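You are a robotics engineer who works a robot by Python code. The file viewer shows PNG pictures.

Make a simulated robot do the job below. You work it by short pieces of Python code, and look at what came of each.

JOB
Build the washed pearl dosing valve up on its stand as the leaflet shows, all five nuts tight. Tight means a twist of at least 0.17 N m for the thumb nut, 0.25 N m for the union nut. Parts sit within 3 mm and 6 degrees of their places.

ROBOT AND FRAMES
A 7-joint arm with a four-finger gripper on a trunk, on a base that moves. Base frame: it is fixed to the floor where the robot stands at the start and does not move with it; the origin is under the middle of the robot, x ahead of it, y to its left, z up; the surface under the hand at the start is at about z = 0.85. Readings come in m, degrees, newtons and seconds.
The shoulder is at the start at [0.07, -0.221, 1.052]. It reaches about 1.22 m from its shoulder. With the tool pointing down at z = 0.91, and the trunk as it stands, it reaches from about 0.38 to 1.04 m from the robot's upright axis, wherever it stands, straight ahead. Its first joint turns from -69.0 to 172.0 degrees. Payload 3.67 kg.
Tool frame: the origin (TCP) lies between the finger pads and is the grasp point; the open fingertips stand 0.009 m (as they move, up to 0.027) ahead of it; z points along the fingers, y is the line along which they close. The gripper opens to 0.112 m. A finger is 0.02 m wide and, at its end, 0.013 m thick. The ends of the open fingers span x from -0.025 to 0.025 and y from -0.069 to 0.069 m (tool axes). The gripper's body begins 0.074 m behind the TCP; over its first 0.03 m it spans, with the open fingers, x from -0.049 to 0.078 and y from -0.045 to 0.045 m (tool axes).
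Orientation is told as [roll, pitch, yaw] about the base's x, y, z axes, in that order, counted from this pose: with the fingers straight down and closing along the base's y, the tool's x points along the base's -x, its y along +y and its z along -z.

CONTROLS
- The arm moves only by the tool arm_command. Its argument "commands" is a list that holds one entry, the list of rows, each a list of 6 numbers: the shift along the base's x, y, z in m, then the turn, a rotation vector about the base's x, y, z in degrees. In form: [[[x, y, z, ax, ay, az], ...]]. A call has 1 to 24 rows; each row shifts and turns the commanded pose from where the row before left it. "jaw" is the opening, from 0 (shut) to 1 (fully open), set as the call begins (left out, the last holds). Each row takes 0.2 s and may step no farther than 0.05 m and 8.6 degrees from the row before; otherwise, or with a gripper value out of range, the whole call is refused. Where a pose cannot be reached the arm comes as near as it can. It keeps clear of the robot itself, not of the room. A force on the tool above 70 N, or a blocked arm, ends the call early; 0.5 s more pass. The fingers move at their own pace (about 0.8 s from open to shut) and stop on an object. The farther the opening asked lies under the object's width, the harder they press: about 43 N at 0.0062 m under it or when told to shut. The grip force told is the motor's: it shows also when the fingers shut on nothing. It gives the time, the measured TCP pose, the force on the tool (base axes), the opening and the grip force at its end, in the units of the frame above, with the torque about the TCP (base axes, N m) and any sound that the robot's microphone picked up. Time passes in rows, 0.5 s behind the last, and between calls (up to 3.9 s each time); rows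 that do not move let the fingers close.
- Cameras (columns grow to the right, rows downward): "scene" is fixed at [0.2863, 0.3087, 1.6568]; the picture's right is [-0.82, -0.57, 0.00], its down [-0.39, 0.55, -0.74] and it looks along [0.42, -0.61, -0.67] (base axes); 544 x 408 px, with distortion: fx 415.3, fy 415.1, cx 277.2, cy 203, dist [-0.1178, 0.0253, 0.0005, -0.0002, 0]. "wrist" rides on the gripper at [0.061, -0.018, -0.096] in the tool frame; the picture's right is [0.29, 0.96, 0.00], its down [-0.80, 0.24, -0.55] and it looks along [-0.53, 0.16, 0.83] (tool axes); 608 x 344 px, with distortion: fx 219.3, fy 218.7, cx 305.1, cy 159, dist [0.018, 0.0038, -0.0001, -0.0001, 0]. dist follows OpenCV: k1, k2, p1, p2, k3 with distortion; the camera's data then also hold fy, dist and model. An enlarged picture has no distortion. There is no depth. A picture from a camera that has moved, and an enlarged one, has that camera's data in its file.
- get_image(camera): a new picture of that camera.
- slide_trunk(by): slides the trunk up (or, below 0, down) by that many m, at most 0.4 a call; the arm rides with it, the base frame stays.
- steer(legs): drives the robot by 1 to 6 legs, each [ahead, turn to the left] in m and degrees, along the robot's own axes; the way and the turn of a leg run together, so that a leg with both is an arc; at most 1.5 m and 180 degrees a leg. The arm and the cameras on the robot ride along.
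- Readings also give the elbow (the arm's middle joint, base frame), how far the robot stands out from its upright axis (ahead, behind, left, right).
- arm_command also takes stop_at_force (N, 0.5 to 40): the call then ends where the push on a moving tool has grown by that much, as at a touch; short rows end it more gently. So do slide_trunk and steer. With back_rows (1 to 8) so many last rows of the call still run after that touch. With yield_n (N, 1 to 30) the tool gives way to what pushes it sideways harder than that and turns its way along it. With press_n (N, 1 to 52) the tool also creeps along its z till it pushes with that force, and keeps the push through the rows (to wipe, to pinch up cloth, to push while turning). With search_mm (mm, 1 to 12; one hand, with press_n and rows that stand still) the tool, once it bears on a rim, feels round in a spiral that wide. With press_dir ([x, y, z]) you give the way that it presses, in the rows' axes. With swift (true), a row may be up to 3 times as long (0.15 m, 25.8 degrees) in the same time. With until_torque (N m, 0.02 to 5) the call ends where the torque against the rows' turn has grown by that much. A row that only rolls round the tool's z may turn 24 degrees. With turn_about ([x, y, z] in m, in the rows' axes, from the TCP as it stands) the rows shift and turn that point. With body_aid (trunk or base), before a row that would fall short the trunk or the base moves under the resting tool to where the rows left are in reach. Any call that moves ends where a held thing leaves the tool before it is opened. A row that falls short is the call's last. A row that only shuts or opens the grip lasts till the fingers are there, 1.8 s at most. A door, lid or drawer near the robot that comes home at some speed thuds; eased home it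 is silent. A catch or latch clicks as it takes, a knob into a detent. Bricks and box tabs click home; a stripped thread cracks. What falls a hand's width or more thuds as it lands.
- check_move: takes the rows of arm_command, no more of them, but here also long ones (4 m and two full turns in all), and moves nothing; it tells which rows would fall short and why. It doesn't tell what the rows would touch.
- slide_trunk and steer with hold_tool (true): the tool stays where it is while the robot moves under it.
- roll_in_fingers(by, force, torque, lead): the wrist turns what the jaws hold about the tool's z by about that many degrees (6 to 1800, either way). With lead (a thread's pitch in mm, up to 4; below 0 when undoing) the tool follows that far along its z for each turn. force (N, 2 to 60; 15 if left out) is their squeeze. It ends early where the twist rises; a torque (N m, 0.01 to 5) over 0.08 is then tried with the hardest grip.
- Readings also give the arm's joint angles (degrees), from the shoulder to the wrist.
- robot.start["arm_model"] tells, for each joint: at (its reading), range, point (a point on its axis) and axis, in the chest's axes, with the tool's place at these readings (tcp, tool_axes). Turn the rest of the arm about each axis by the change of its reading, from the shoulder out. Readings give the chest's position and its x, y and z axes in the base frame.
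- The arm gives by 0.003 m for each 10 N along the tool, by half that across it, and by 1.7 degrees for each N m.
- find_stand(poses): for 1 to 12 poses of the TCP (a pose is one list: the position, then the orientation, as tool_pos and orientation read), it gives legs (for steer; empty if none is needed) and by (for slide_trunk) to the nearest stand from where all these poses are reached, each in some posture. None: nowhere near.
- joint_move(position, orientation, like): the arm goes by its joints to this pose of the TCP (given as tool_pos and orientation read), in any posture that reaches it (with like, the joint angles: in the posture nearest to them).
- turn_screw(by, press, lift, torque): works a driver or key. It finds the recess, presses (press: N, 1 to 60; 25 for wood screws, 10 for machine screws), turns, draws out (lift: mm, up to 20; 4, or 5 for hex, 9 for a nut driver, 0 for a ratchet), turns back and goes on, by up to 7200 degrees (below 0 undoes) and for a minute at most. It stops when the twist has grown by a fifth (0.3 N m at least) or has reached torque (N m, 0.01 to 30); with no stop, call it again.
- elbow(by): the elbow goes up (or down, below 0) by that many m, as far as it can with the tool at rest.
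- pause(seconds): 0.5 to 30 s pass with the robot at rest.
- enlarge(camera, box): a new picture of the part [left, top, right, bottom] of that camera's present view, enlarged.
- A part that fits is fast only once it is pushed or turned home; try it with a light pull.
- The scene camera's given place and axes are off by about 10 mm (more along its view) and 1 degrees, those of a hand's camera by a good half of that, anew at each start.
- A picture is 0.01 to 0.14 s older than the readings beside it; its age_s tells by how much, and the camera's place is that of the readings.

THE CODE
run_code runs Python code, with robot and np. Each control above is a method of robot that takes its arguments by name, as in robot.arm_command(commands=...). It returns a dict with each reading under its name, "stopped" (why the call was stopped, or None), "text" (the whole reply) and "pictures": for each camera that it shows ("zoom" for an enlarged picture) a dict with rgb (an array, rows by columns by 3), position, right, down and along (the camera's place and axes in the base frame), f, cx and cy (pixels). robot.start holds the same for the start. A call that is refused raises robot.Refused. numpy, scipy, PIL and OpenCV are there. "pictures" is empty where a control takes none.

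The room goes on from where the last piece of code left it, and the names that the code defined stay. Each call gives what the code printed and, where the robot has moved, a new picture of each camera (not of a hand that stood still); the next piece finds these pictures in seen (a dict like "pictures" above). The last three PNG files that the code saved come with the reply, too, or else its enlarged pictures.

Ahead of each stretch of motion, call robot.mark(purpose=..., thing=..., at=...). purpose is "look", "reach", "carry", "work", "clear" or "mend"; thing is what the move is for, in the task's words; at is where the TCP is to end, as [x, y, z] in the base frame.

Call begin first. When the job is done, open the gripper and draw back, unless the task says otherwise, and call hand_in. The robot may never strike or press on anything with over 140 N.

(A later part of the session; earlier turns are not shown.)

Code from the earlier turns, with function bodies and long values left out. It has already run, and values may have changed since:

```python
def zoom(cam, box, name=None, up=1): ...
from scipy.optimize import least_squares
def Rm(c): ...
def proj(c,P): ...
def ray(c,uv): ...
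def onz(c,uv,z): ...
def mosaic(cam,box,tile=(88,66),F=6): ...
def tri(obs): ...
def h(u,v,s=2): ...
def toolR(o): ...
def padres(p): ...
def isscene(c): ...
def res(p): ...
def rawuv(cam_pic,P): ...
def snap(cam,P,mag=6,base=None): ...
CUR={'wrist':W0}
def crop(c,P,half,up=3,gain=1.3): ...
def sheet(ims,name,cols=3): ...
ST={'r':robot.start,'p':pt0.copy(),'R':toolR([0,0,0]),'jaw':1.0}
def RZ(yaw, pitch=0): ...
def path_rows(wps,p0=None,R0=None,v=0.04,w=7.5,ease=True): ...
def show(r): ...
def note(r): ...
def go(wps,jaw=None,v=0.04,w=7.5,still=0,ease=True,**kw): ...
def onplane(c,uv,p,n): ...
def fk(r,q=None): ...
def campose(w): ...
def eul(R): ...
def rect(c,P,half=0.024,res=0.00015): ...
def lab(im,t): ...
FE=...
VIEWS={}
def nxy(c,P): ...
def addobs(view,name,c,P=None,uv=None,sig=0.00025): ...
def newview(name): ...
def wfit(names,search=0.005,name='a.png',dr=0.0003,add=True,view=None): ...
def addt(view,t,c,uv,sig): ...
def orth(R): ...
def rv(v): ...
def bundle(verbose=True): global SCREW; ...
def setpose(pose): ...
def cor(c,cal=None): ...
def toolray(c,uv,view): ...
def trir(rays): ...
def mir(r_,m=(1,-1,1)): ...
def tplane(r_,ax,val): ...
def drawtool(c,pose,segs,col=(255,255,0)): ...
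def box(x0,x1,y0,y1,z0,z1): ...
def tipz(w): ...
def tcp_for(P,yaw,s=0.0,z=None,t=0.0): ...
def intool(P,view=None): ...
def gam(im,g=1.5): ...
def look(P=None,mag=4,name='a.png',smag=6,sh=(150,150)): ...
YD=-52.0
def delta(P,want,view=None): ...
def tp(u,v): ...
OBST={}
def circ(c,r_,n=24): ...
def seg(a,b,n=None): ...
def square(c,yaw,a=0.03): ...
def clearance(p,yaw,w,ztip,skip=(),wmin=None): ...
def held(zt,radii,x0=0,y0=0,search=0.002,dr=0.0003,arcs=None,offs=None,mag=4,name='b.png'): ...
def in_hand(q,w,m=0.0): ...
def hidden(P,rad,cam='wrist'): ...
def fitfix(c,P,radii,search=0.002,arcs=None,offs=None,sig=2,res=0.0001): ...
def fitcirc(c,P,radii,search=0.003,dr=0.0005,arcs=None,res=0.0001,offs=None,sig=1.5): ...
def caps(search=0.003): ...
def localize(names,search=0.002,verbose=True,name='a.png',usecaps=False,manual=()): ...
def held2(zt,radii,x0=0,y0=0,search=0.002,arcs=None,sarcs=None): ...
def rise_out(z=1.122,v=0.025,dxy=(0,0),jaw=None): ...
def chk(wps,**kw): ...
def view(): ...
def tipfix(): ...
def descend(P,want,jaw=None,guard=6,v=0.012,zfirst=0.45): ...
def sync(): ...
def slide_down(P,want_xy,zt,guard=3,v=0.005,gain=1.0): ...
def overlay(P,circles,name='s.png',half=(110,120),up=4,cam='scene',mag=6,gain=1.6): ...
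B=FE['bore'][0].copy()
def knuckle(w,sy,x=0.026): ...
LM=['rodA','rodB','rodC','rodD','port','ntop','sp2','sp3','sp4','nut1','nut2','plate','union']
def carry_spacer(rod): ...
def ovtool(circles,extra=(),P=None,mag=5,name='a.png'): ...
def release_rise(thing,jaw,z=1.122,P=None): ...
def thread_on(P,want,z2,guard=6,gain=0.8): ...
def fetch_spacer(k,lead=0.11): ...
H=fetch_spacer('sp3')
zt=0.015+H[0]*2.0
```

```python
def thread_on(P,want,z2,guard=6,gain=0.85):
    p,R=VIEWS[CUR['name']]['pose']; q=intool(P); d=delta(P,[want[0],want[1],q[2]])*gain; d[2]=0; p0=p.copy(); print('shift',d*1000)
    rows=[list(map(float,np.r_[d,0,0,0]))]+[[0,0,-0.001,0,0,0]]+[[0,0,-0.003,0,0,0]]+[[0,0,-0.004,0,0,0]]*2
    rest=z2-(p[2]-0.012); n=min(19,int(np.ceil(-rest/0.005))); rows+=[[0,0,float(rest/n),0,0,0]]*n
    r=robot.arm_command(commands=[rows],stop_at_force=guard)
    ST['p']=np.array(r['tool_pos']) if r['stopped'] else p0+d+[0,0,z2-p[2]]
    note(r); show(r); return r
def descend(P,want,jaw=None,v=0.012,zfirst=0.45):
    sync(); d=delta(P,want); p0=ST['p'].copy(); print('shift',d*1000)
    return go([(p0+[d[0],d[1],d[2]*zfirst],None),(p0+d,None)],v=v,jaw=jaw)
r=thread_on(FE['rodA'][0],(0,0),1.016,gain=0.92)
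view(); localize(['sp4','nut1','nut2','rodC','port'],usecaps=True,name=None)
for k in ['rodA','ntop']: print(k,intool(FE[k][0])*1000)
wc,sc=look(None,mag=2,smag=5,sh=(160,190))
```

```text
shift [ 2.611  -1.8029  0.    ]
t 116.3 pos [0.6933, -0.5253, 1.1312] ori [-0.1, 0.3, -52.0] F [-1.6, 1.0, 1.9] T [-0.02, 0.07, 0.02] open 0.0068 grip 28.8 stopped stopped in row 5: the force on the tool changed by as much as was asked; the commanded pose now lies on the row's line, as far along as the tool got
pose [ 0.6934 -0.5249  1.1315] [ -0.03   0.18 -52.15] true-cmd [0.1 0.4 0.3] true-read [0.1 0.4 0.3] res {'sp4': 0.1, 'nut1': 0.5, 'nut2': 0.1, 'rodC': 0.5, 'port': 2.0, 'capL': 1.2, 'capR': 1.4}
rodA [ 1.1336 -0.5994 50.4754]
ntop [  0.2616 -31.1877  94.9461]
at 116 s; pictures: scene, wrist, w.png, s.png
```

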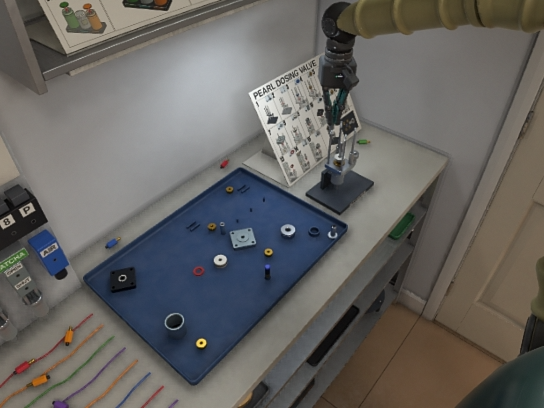

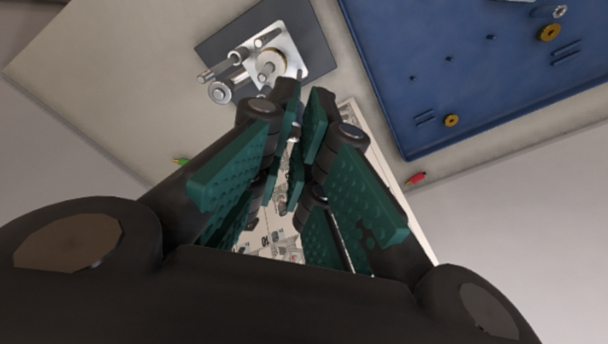

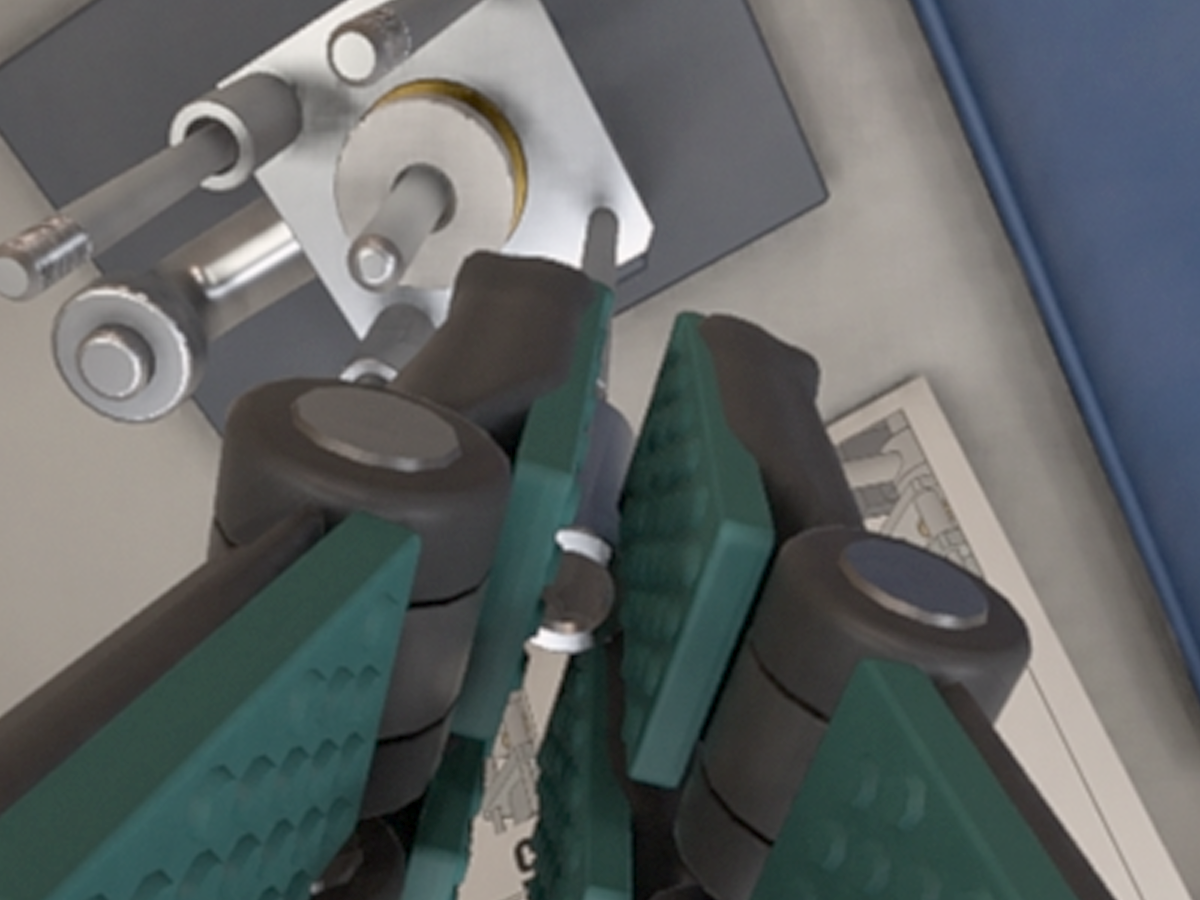

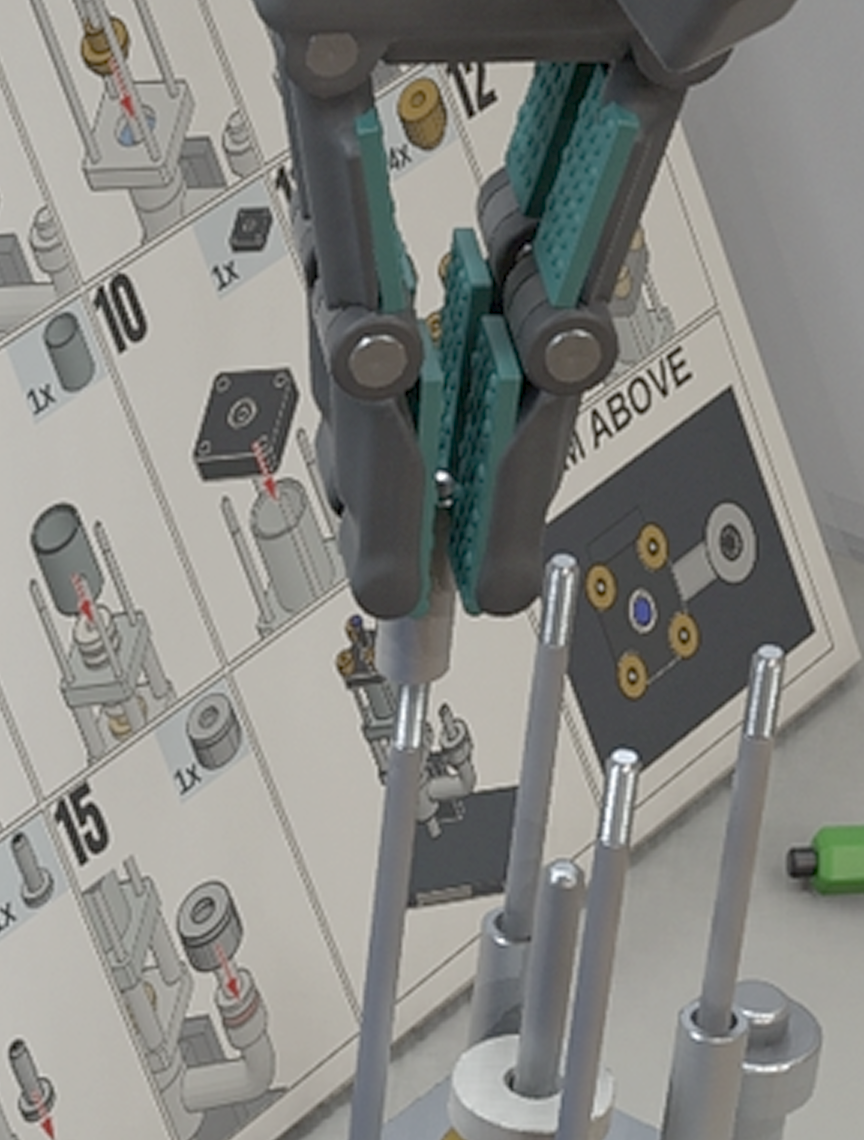

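```python
def shrink(d):
    d=np.array(d,float); n=np.linalg.norm(d[:2]); d[:2]*=(n-min(0.42*n,0.001))/max(n,1e-9); return d
def thread_on(P,want,z2,guard=6):
    p,R=VIEWS[CUR['name']]['pose']; q=intool(P); d0=delta(P,[want[0],want[1],q[2]]); d0[2]=0; d=shrink(d0); p0=p.copy(); print('need',d0*1000,'shift',d*1000)
    rows=[list(map(float,np.r_[d,0,0,0]))]+[[0,0,-0.001,0,0,0]]+[[0,0,-0.003,0,0,0]]+[[0,0,-0.004,0,0,0]]*2
    rest=z2-(p[2]-0.012); n=min(19,max(1,int(np.ceil(-rest/0.005)))); rows+=[[0,0,float(rest/n),0,0,0]]*n
    r=robot.arm_command(commands=[rows],stop_at_force=guard)
    ST['p']=np.array(r['tool_pos']) if r['stopped'] else p0+d0+[0,0,z2-p[2]]
    note(r); show(r); return r
r=thread_on(FE['rodA'][0],(0,0),1.016)
view(); localize(['sp4','nut1','nut2','rodC','port'],usecaps=True,name=None)
for k in ['rodA','ntop']: print(k,intool(FE[k][0])*1000)
wc,sc=look(None,mag=2,smag=5,sh=(160,190))
```

```text
need [-1.1689  0.5273  0.    ] shift [-0.678   0.3058  0.    ]
t 122.3 pos [0.6912, -0.5253, 1.0192] ori [0.0, 0.2, -52.0] F [-0.7, 1.2, 1.4] T [0.07, -0.02, -0.01] open 0.0068 grip 28.6 stopped stopped in row 24: the force on the tool changed by as much as was asked; the commanded pose now lies on the row's line, as far along as the tool got
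pose [ 0.6927 -0.5256  1.0185] [  0.08   0.19 -52.01] true-cmd [ 1.5 -0.3 -0.7] true-read [ 1.5 -0.3 -0.7] res {'nut1': 0.3, 'rodC': 17.2, 'capL': 1.6, 'capR': 1.3}
rodA [  1.6172   0.5198 -62.5512]
ntop [  0.815  -30.1595 -18.142 ]
at 122 s; pictures: scene, wrist, w.png, s.png
```

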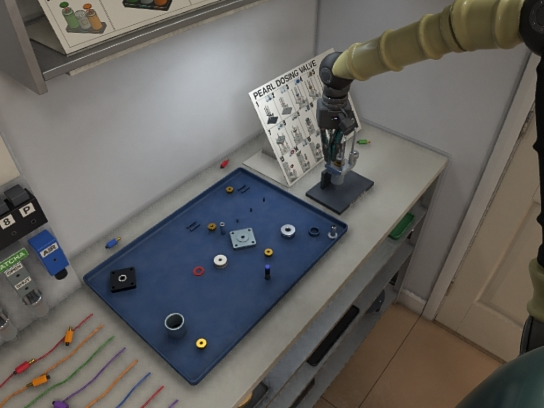

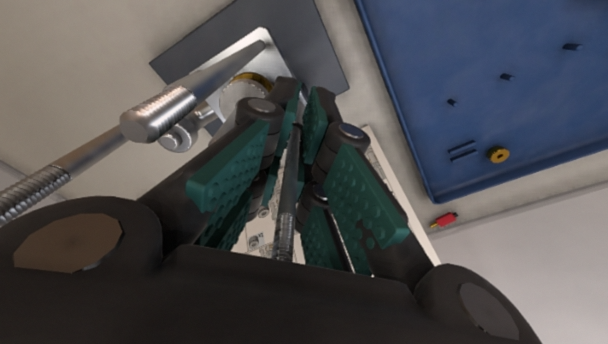

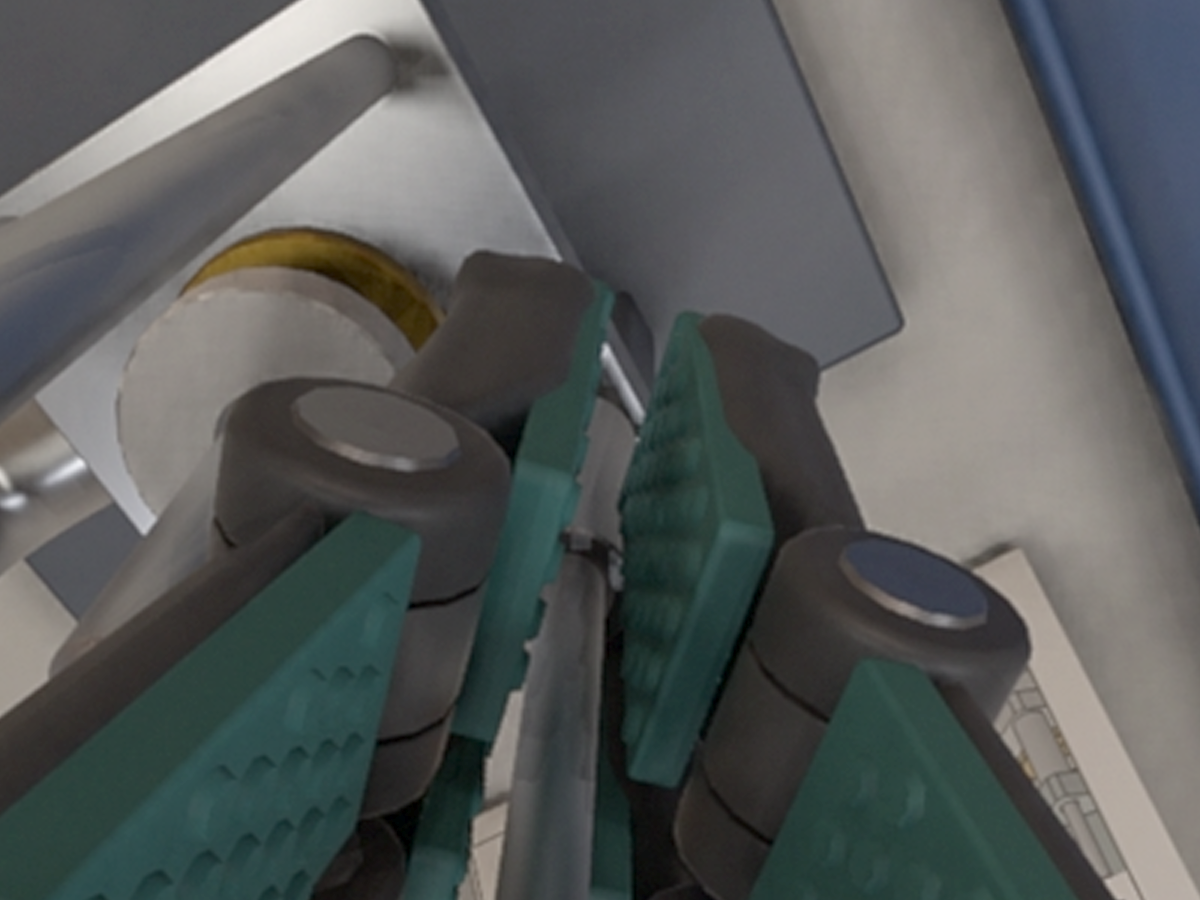

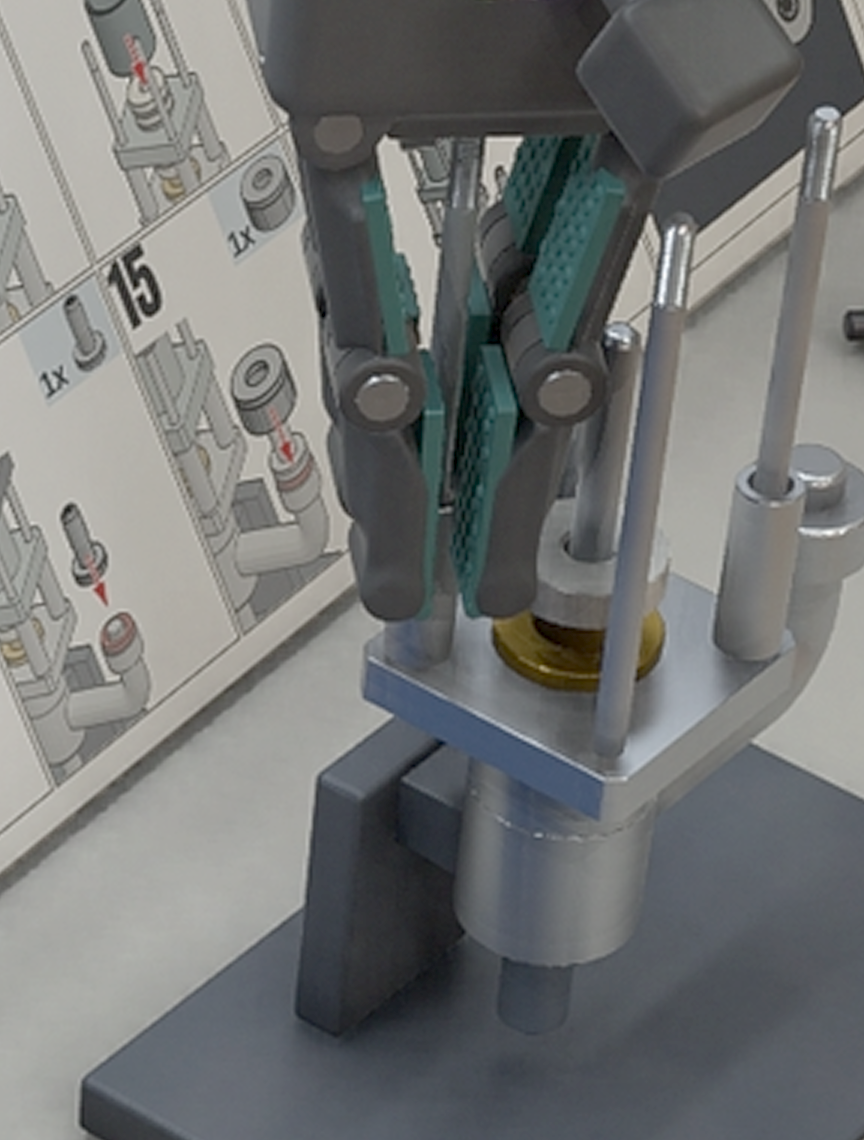

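```python
def carry_spacer(rod):
    N=FE[rod][0].copy()
    robot.mark(purpose='carry',thing='spacer',at=[float(N[0]),float(N[1]),1.017])
    p0=ST['p'].copy(); u=np.r_[(p0-N)[:2],0]; u/=np.linalg.norm(u)
    wps=[(p0+[0,0,0.05],None),(p0-0.03*u+[0,0,0.12],None),(np.r_[N[:2],1.14]+0.10*u,None),(np.r_[N[:2],1.155]+0.045*u,None),([N[0],N[1],1.152],None),([N[0],N[1],1.138],None)]
    assert chk(wps,v=0.038); r=go(wps,v=0.038,still=1)
    view(); localize([k for k in LM if k!=rod and (k in OBST or k[:3] in('rod','por','nto'))],usecaps=True)
    print(rod,intool(FE[rod][0])*1000)
    return r
release_rise('spacer',0.012,P=FE['rodA'][0])
H=fetch_spacer('sp4',lead=0.06)
r=carry_spacer('rodC')
zt=0.015+H[0]*2.0; print(zt)
ovtool([(0,0,0.0065,zt+0.0005),(0,0,0.0065,zt+0.035)],[(FE['rodC'][0],0.002)],name='b.png')
```

```text
t 122.8 pos [0.6927, -0.5251, 1.0182] ori [0.0, 0.3, -52.0] F [-0.3, 1.2, -0.1] T [0.01, 0.03, 0.02] open 0.0119 grip 0.0 stopped None
t 124.5 pos [0.6929, -0.5243, 1.1221] ori [0.0, 0.2, -52.0] F [0.3, 0.1, 0.8] T [0.02, 0.0, 0.01] open 0.0119 grip 0.1 stopped None
[(np.float64(145.0), 'pin'), (np.float64(251.4), 'tube'), (np.float64(251.5), 'tail')]
12 every row is in reach
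t 127.4 pos [0.8323, -0.2329, 0.9323] ori [0.0, -0.2, -52.1] F [-0.3, 0.0, -0.3] T [-0.03, -0.04, 0.0] open 0.022 grip 0.0 stopped None
pose [ 0.8323 -0.2334  0.9312] [  0.02  -0.24 -52.08] true-cmd [-1.9  0.6 -0.8] true-read [-0.  -0.5 -1.1] res {'sp4': 1.0, 'plate': 0.2, 'capL': 0.5, 'capR': 0.9}
[-1.465   1.1132 42.3686]
shift [  1.8546  -0.5555 -27.362 ]
t 128.4 pos [0.8343, -0.234, 0.9042] ori [0.0, -0.1, -52.1] F [0.4, 0.3, 0.0] T [-0.01, 0.03, 0.02] open 0.0178 grip 0.0 stopped None
t 129.8 pos [0.8343, -0.2339, 0.904] ori [0.0, -0.1, -52.1] F [0.4, -0.6, -0.1] T [0.01, 0.0, -0.02] open 0.0044 grip 33.0 stopped None
held at [-0.4441  0.0612 15.    ] [6.1278 4.4235]
Traceback (most recent call last):
  File "code65", line 12, in <module>
    H=fetch_spacer('sp4',lead=0.06)
  File "code62", line 13, in fetch_spacer
    assert r['gripper_force']>3 and r['opening']>0.0055 and abs(H[0])<0.002
           ^^^^^^^^^^^^^^^^^^^^^^^^^^^^^^^^^^^^^^^^^^^^^^^^^^^^^^^^^^^^^^^^
AssertionError
at 130 s; pictures: scene, wrist, 533_zoom.png, 534_zoom.png, 538_zoom.png
```

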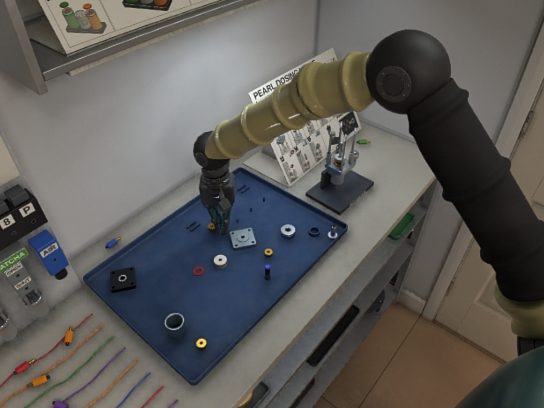

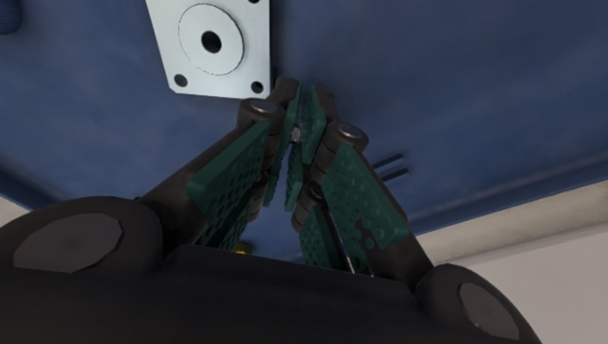

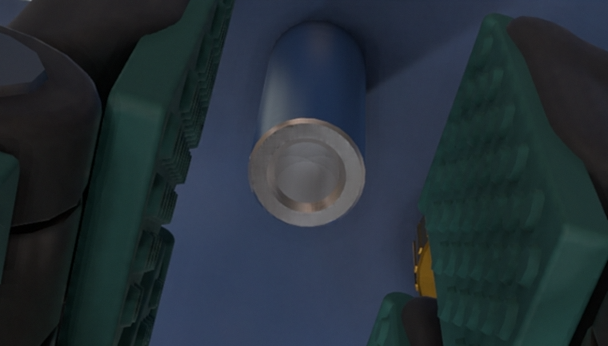

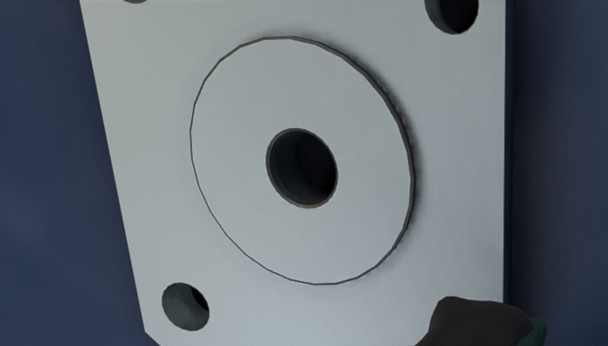

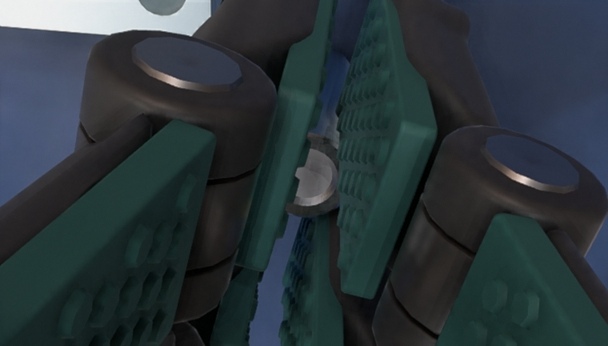

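```python
del OBST['sp4']
r=carry_spacer('rodC')
H=held(0.0145,[0.0062,0.0044],dr=0.0002,name=None)
zt=0.0145+H[0]*2.0; print(zt)
ovtool([(0,0,0.0065,zt+0.0005),(0,0,0.0065,zt+0.035)],[(FE['rodC'][0],0.002)],name='b.png')
```

```text
14 every row is in reach
t 133.2 pos [0.6478, -0.5193, 1.1412] ori [0.0, -0.1, -52.1] F [-0.2, -0.4, -0.4] T [-0.01, 0.01, -0.03] open 0.0042 grip 32.6 stopped None
pose [ 0.6479 -0.5196  1.1403] [  0.1   -0.2  -52.15] true-cmd [-0.6 -0.8  2.3] true-read [ 0.1 -0.3 -0.9] res {'nut1': 0.2, 'nut2': 0.2, 'plate': 0.2, 'capL': 0.4, 'capR': 0.5}
rodC [ 0.464   0.8007 59.1006]
held at [-0.2117 -0.0812 14.5   ] [6.1747 4.492 ]
0.014076677876628897
at 133 s; pictures: scene, wrist, a.png, b.png
```

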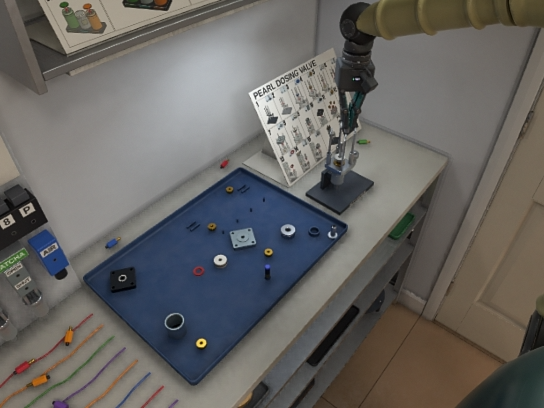

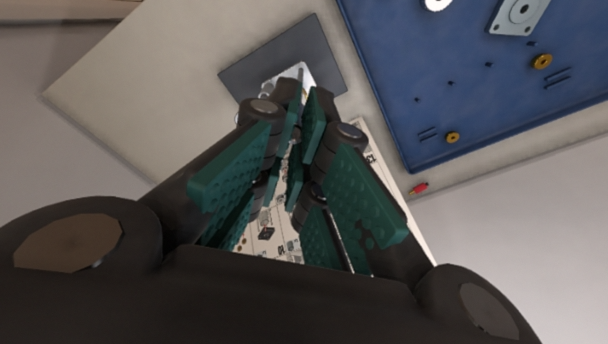

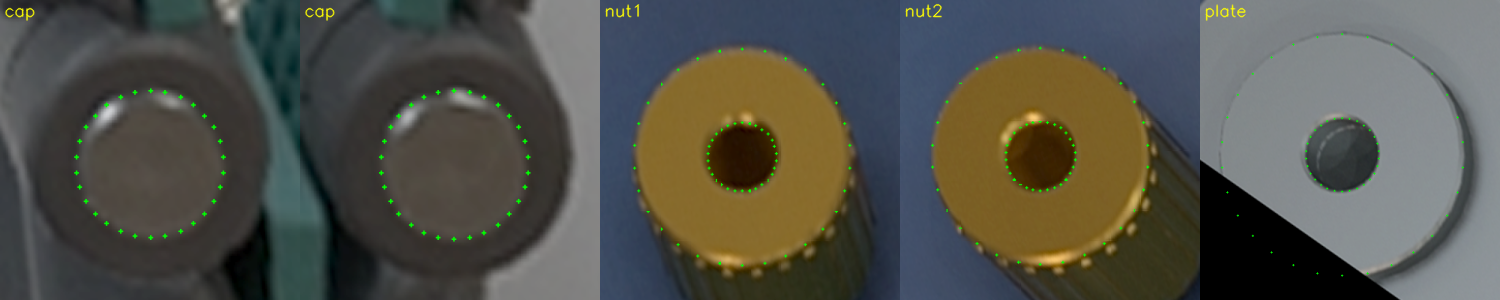

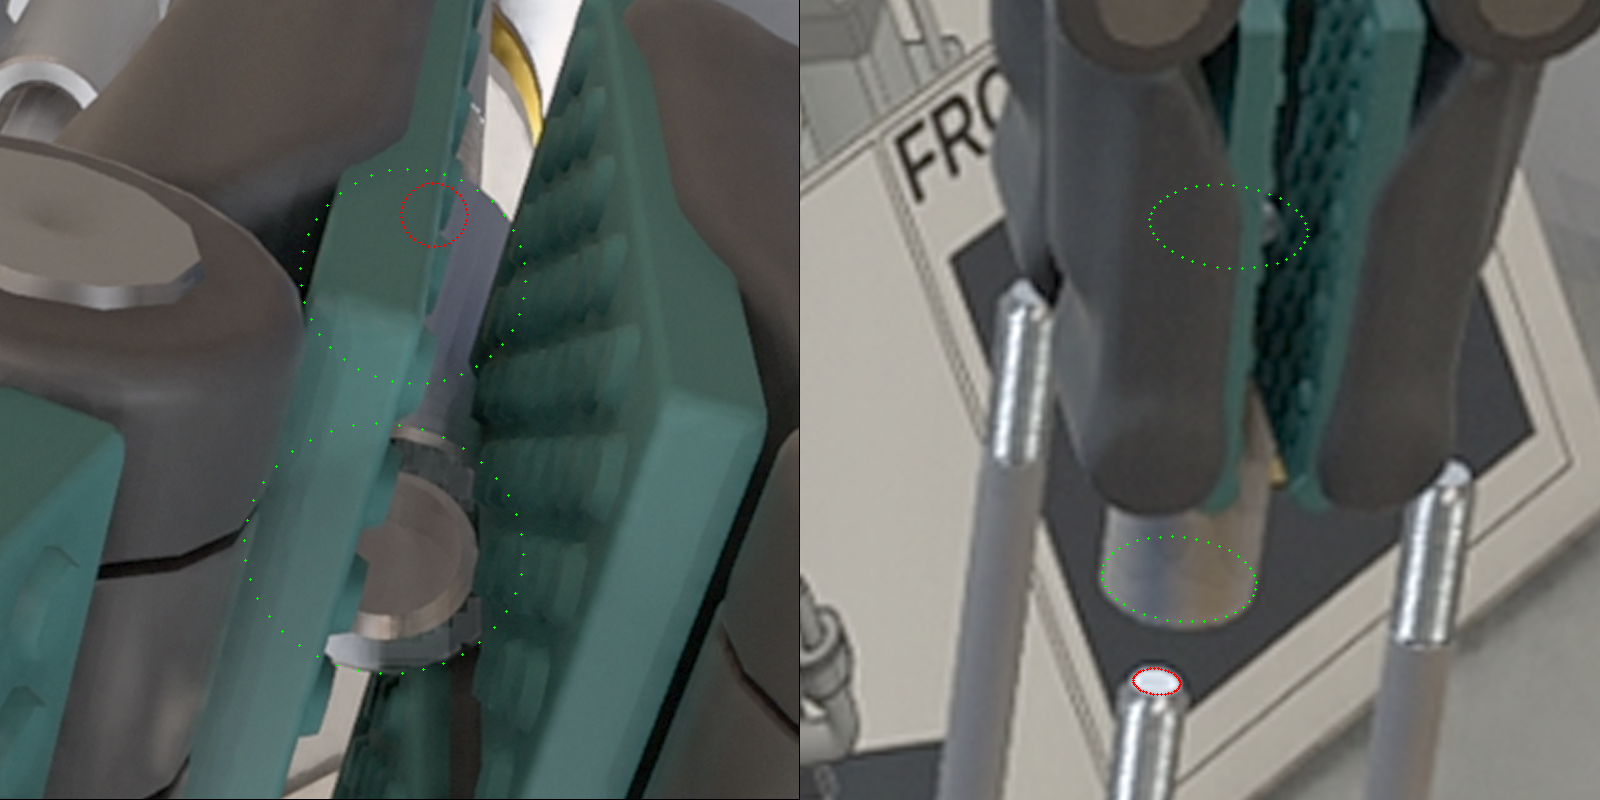

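```python
r=thread_on(FE['rodC'][0],(0,0),1.0145)
view(); localize(['nut1','nut2'],usecaps=True,name=None)
for k in ['rodC','ntop']: print(k,intool(FE[k][0])*1000)
wc,sc=look(None,mag=2,smag=5,sh=(160,190))
```

```text
need [0.3475 0.8577 0.    ] shift [0.2016 0.4975 0.    ]
t 135.0 pos [0.6501, -0.5177, 1.1296] ori [-0.1, -0.1, -52.1] F [-2.1, -0.7, -0.6] T [0.02, 0.08, 0.01] open 0.0042 grip 33.1 stopped stopped in row 6: the force on the tool changed by as much as was asked; the commanded pose now lies on the row's line, as far along as the tool got
pose [ 0.6494 -0.5185  1.129 ] [ -0.06  -0.17 -52.15] true-cmd [-0.7 -0.8 -0.6] true-read [-0.7 -0.8 -0.6] res {'nut1': 0.6, 'nut2': 0.2, 'capL': 0.4, 'capR': 0.5}
rodC [ 0.5187 -0.9307 47.8452]
ntop [-31.1561  -0.2922  92.4931]
at 135 s; pictures: scene, wrist, w.png, s.png
```

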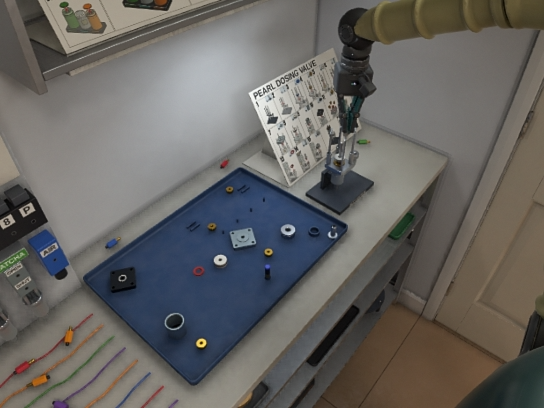

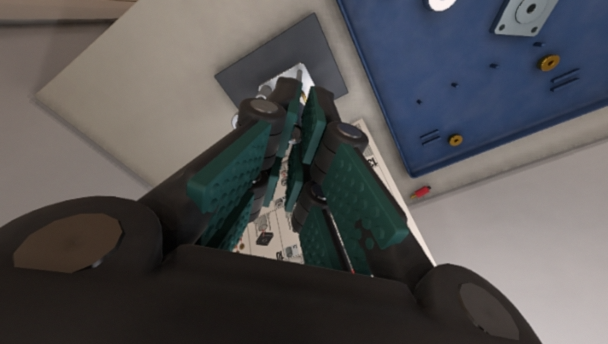

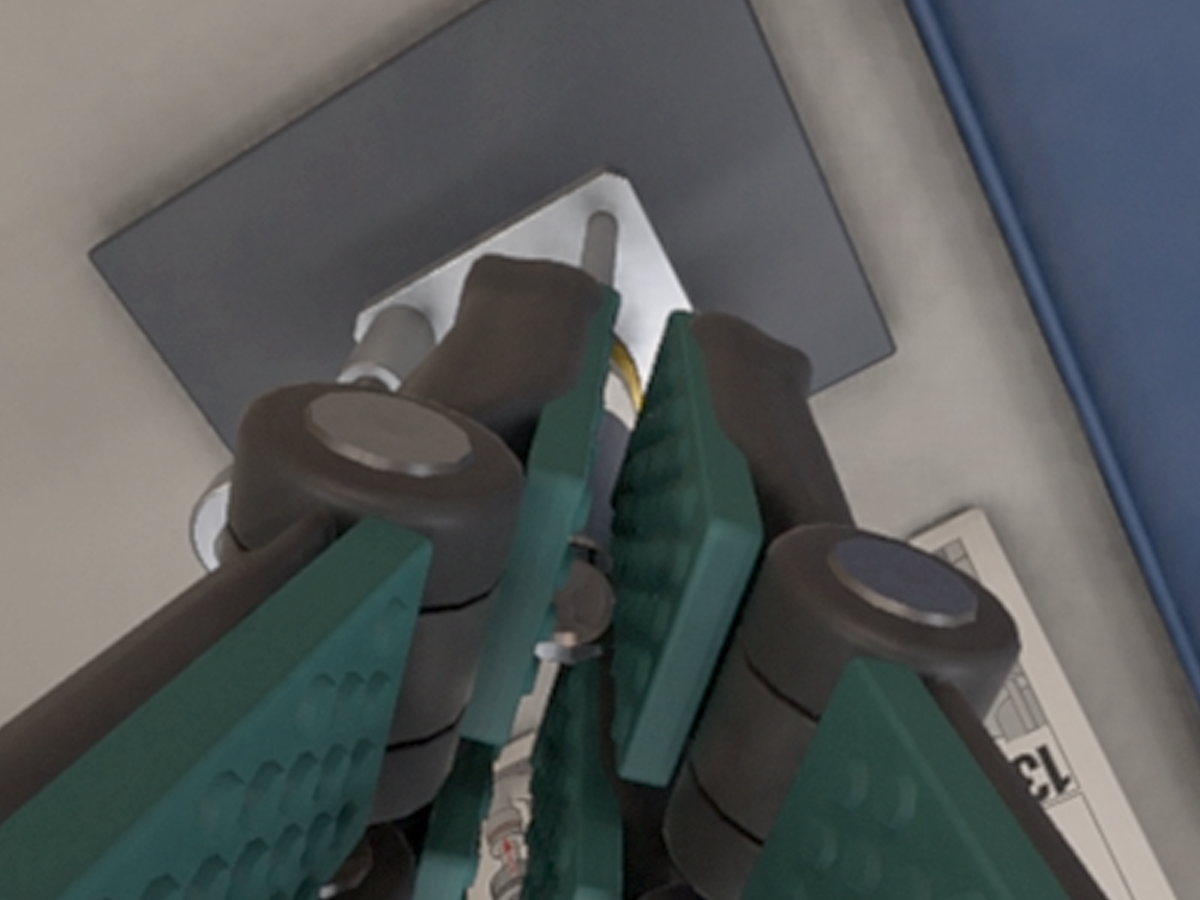

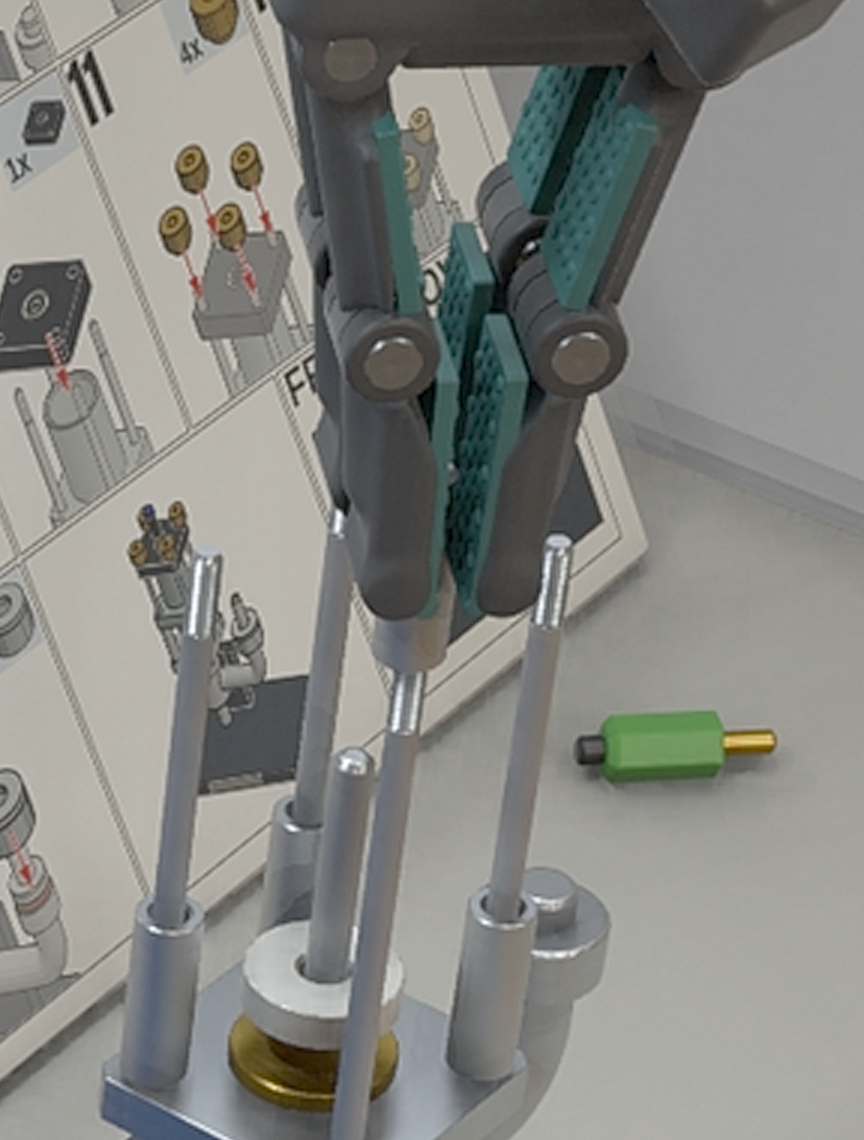

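```python
r=thread_on(FE['rodC'][0],(0,0),1.0135,guard=8)
view(); localize(['nut1','nut2'],usecaps=True,name=None)
for k in ['rodC','ntop']: print(k,intool(FE[k][0])*1000)
wc,sc=look(None,mag=2,smag=5,sh=(160,190))
```

```text
need [-1.0532 -0.1614  0.    ] shift [-0.6108 -0.0936  0.    ]
t 140.4 pos [0.649, -0.5179, 1.0176] ori [0.0, -0.3, -52.1] F [1.2, -1.6, 3.9] T [-0.02, -0.03, 0.03] open 0.0042 grip 32.9 stopped None
pose [ 0.6486 -0.5182  1.0169] [  0.05  -0.35 -52.16] true-cmd [0.3 0.5 3.4] true-read [-0.4 -0.3 -0.7] res {'nut1': 0.3, 'capL': 0.3, 'capR': 0.3}
rodC [ -0.7969  -0.5199 -64.2221]
ntop [-32.3336   0.0393 -19.4755]
at 140 s; pictures: scene, wrist, w.png, s.png
```

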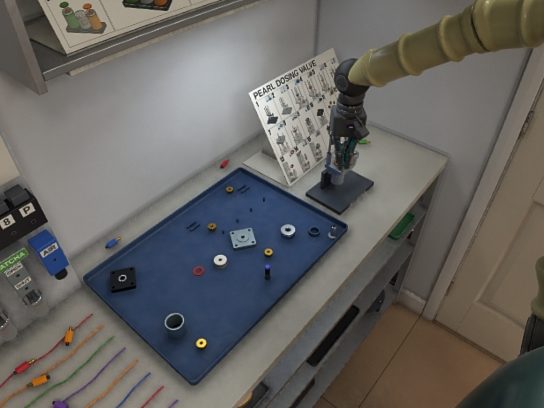

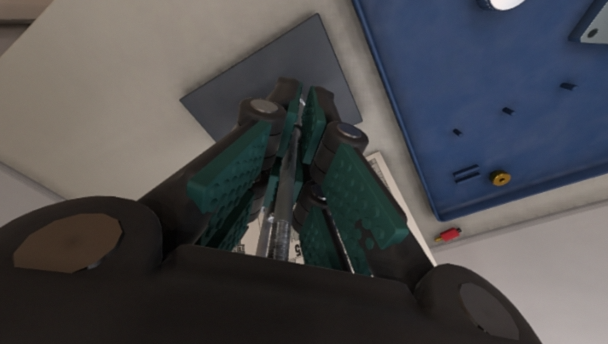

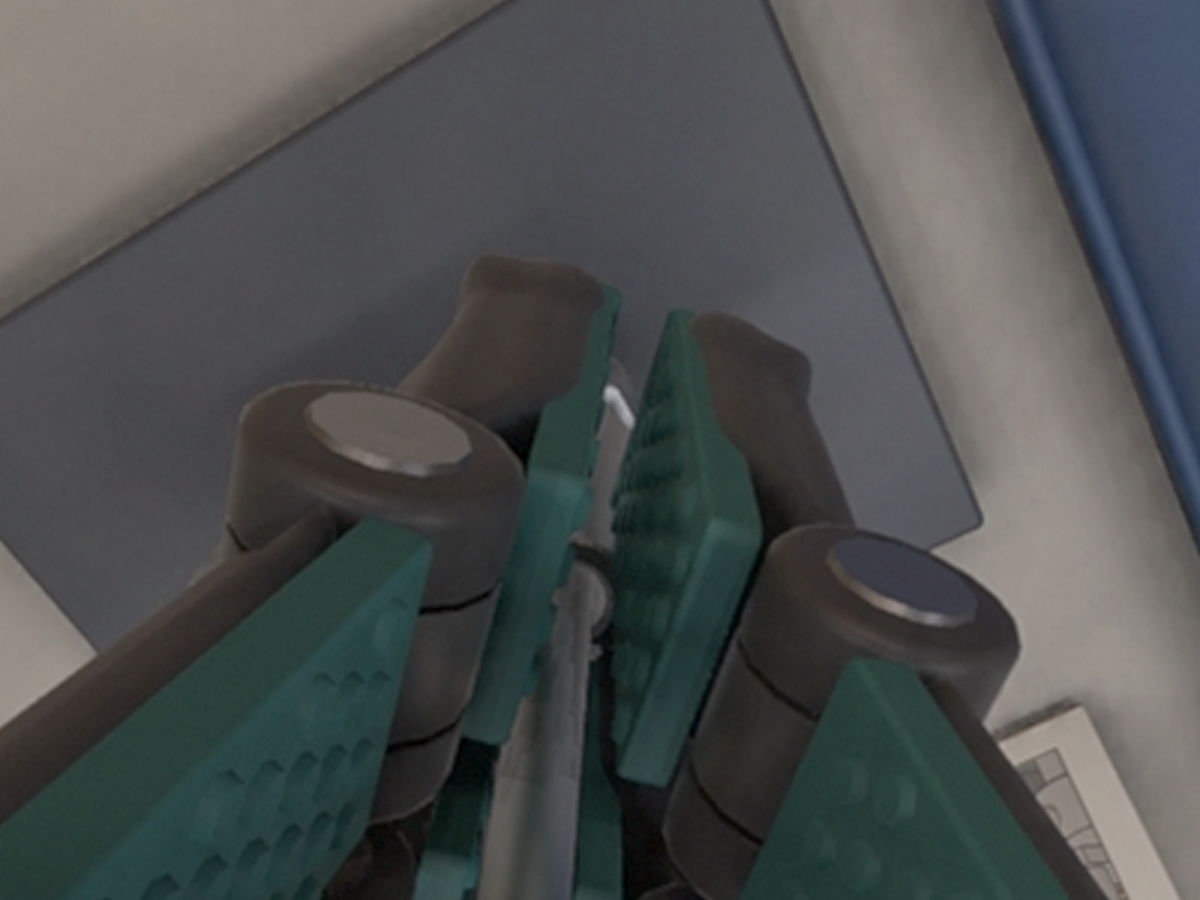

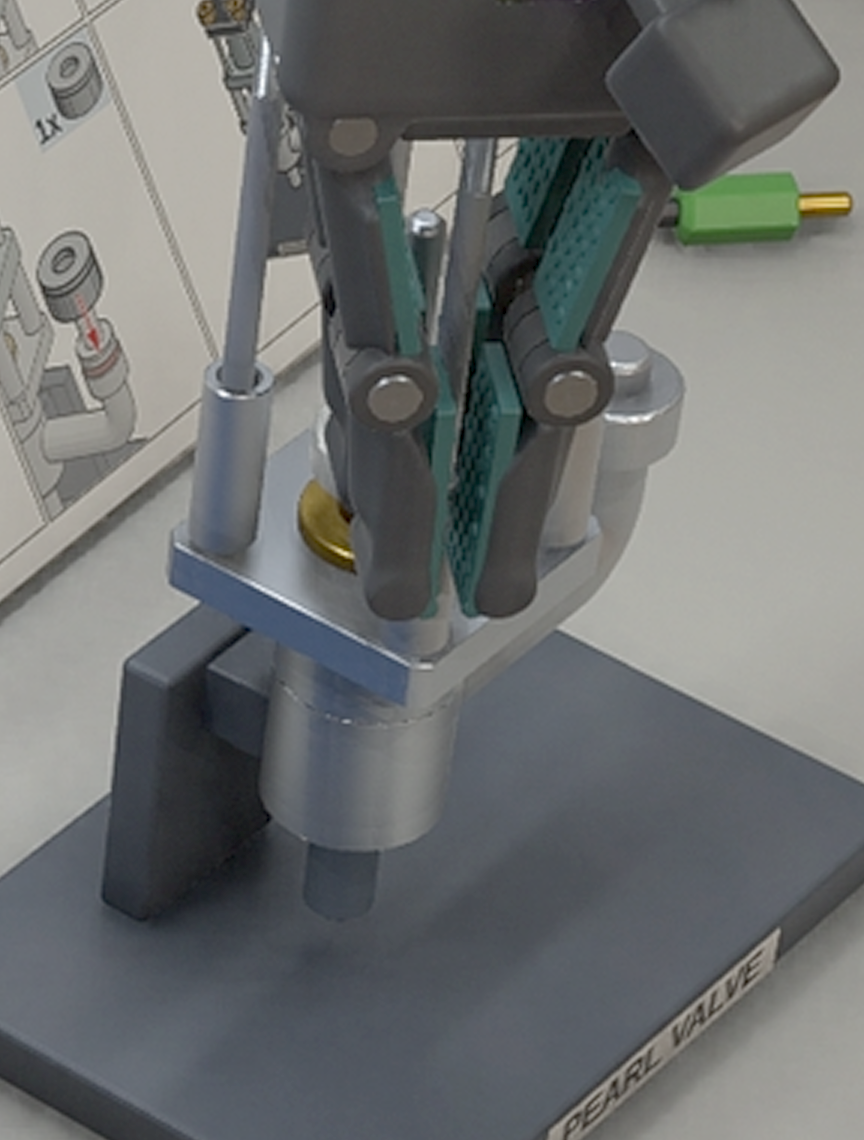

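```python
release_rise('spacer',0.012,P=FE['rodC'][0])
view(); localize(['rodA','rodB','rodD','nut1','nut2','plate','ntop'],usecaps=True,name=None)
for k in ['sp1','sp2','sp3','sp4']: OBST['peg'+k]=(circ(FE[k][0],0.003),0.866)
def fit_square(c,P,yaw0,rh=0.0038,a=0.0311,search=0.0015,which=range(4)):
    pts=[]; ang=[]; ovs=[]
    for i in which:
        t=np.radians(yaw0+45+90*i); Q0=P+a*np.array([np.cos(t),np.sin(t),0])
        Q,rr,ov=fitcirc(c,Q0,[rh],search=search,dr=0.0004,sig=2); pts.append(Q[:2]); ang.append(t); ovs.append(ov)
    pts=np.array(pts); ang=np.array(ang)
    f=lambda x:(np.c_[x[0]+a*np.cos(ang+x[2]),x[1]+a*np.sin(ang+x[2])]-pts).ravel()*1000
    o=least_squares(f,[P[0],P[1],0],x_scale=[1e-3,1e-3,0.01]); print('square',o.x[:2],yaw0+np.degrees(o.x[2]),'res',np.round(o.fun,2),'r',rr*1000)
    return np.r_[o.x[:2],P[2]],yaw0+np.degrees(o.x[2]),ovs
P=FE['plate'][0].copy(); print(P)
z=snap('scene',P)
for zz in (0.8655,0.8665): Qp,yp,ovs=fit_square(z,np.r_[P[:2],zz],-40,search=0.0025)
sheet(ovs,'a.png',4)
for yw in (yp,yp+90): print(yw,clearance(P,yw,0.072,0.856,['plate']))
c=overlay(B+[0,0,0.03],[(FE['rod'+k][0],0.0065,B[2]+0.035) for k in 'ABCD'],half=(110,130),up=3.5)
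```

```text
t 141.4 pos [0.6492, -0.5195, 1.0166] ori [-0.1, -0.1, -52.1] F [0.3, 0.0, 1.1] T [-0.01, -0.03, -0.01] open 0.0119 grip 0.1 stopped None
t 142.9 pos [0.6492, -0.5186, 1.1177] ori [-0.1, -0.2, -52.1] F [0.1, -1.1, -0.4] T [0.0, -0.02, 0.02] open 0.0119 grip 0.0 stopped None
pose [ 0.6489 -0.5183  1.118 ] [  0.1   -0.29 -52.15] true-cmd [-0.3  0.3  0.3] true-read [-0.3  0.3  0.3] res {'nut1': 0.2, 'nut2': 0.1, 'plate': 0.1, 'capL': 0.3, 'capR': 0.6}
[ 0.7753 -0.2444  0.868 ]
square [ 0.7751 -0.2443] -39.70479427548524 res [ 0.03  0.01 -0.    0.03 -0.04  0.01  0.01 -0.05] r [3.5793]
square [ 0.7745 -0.2436] -39.70593995166301 res [ 0.06  0.01 -0.01  0.07 -0.07  0.01  0.02 -0.09] r [3.5705]
-39.70593995166301 [(np.float64(10.2), 'pegsp4'), (np.float64(23.3), 'piston'), (np.float64(28.7), 'nut3')]
50.29406004833699 [(np.float64(17.1), 'pegsp4'), (np.float64(17.8), 'pegsp3'), (np.float64(19.6), 'nut3')]
at 143 s; pictures: scene, wrist, a.png, s.png
```

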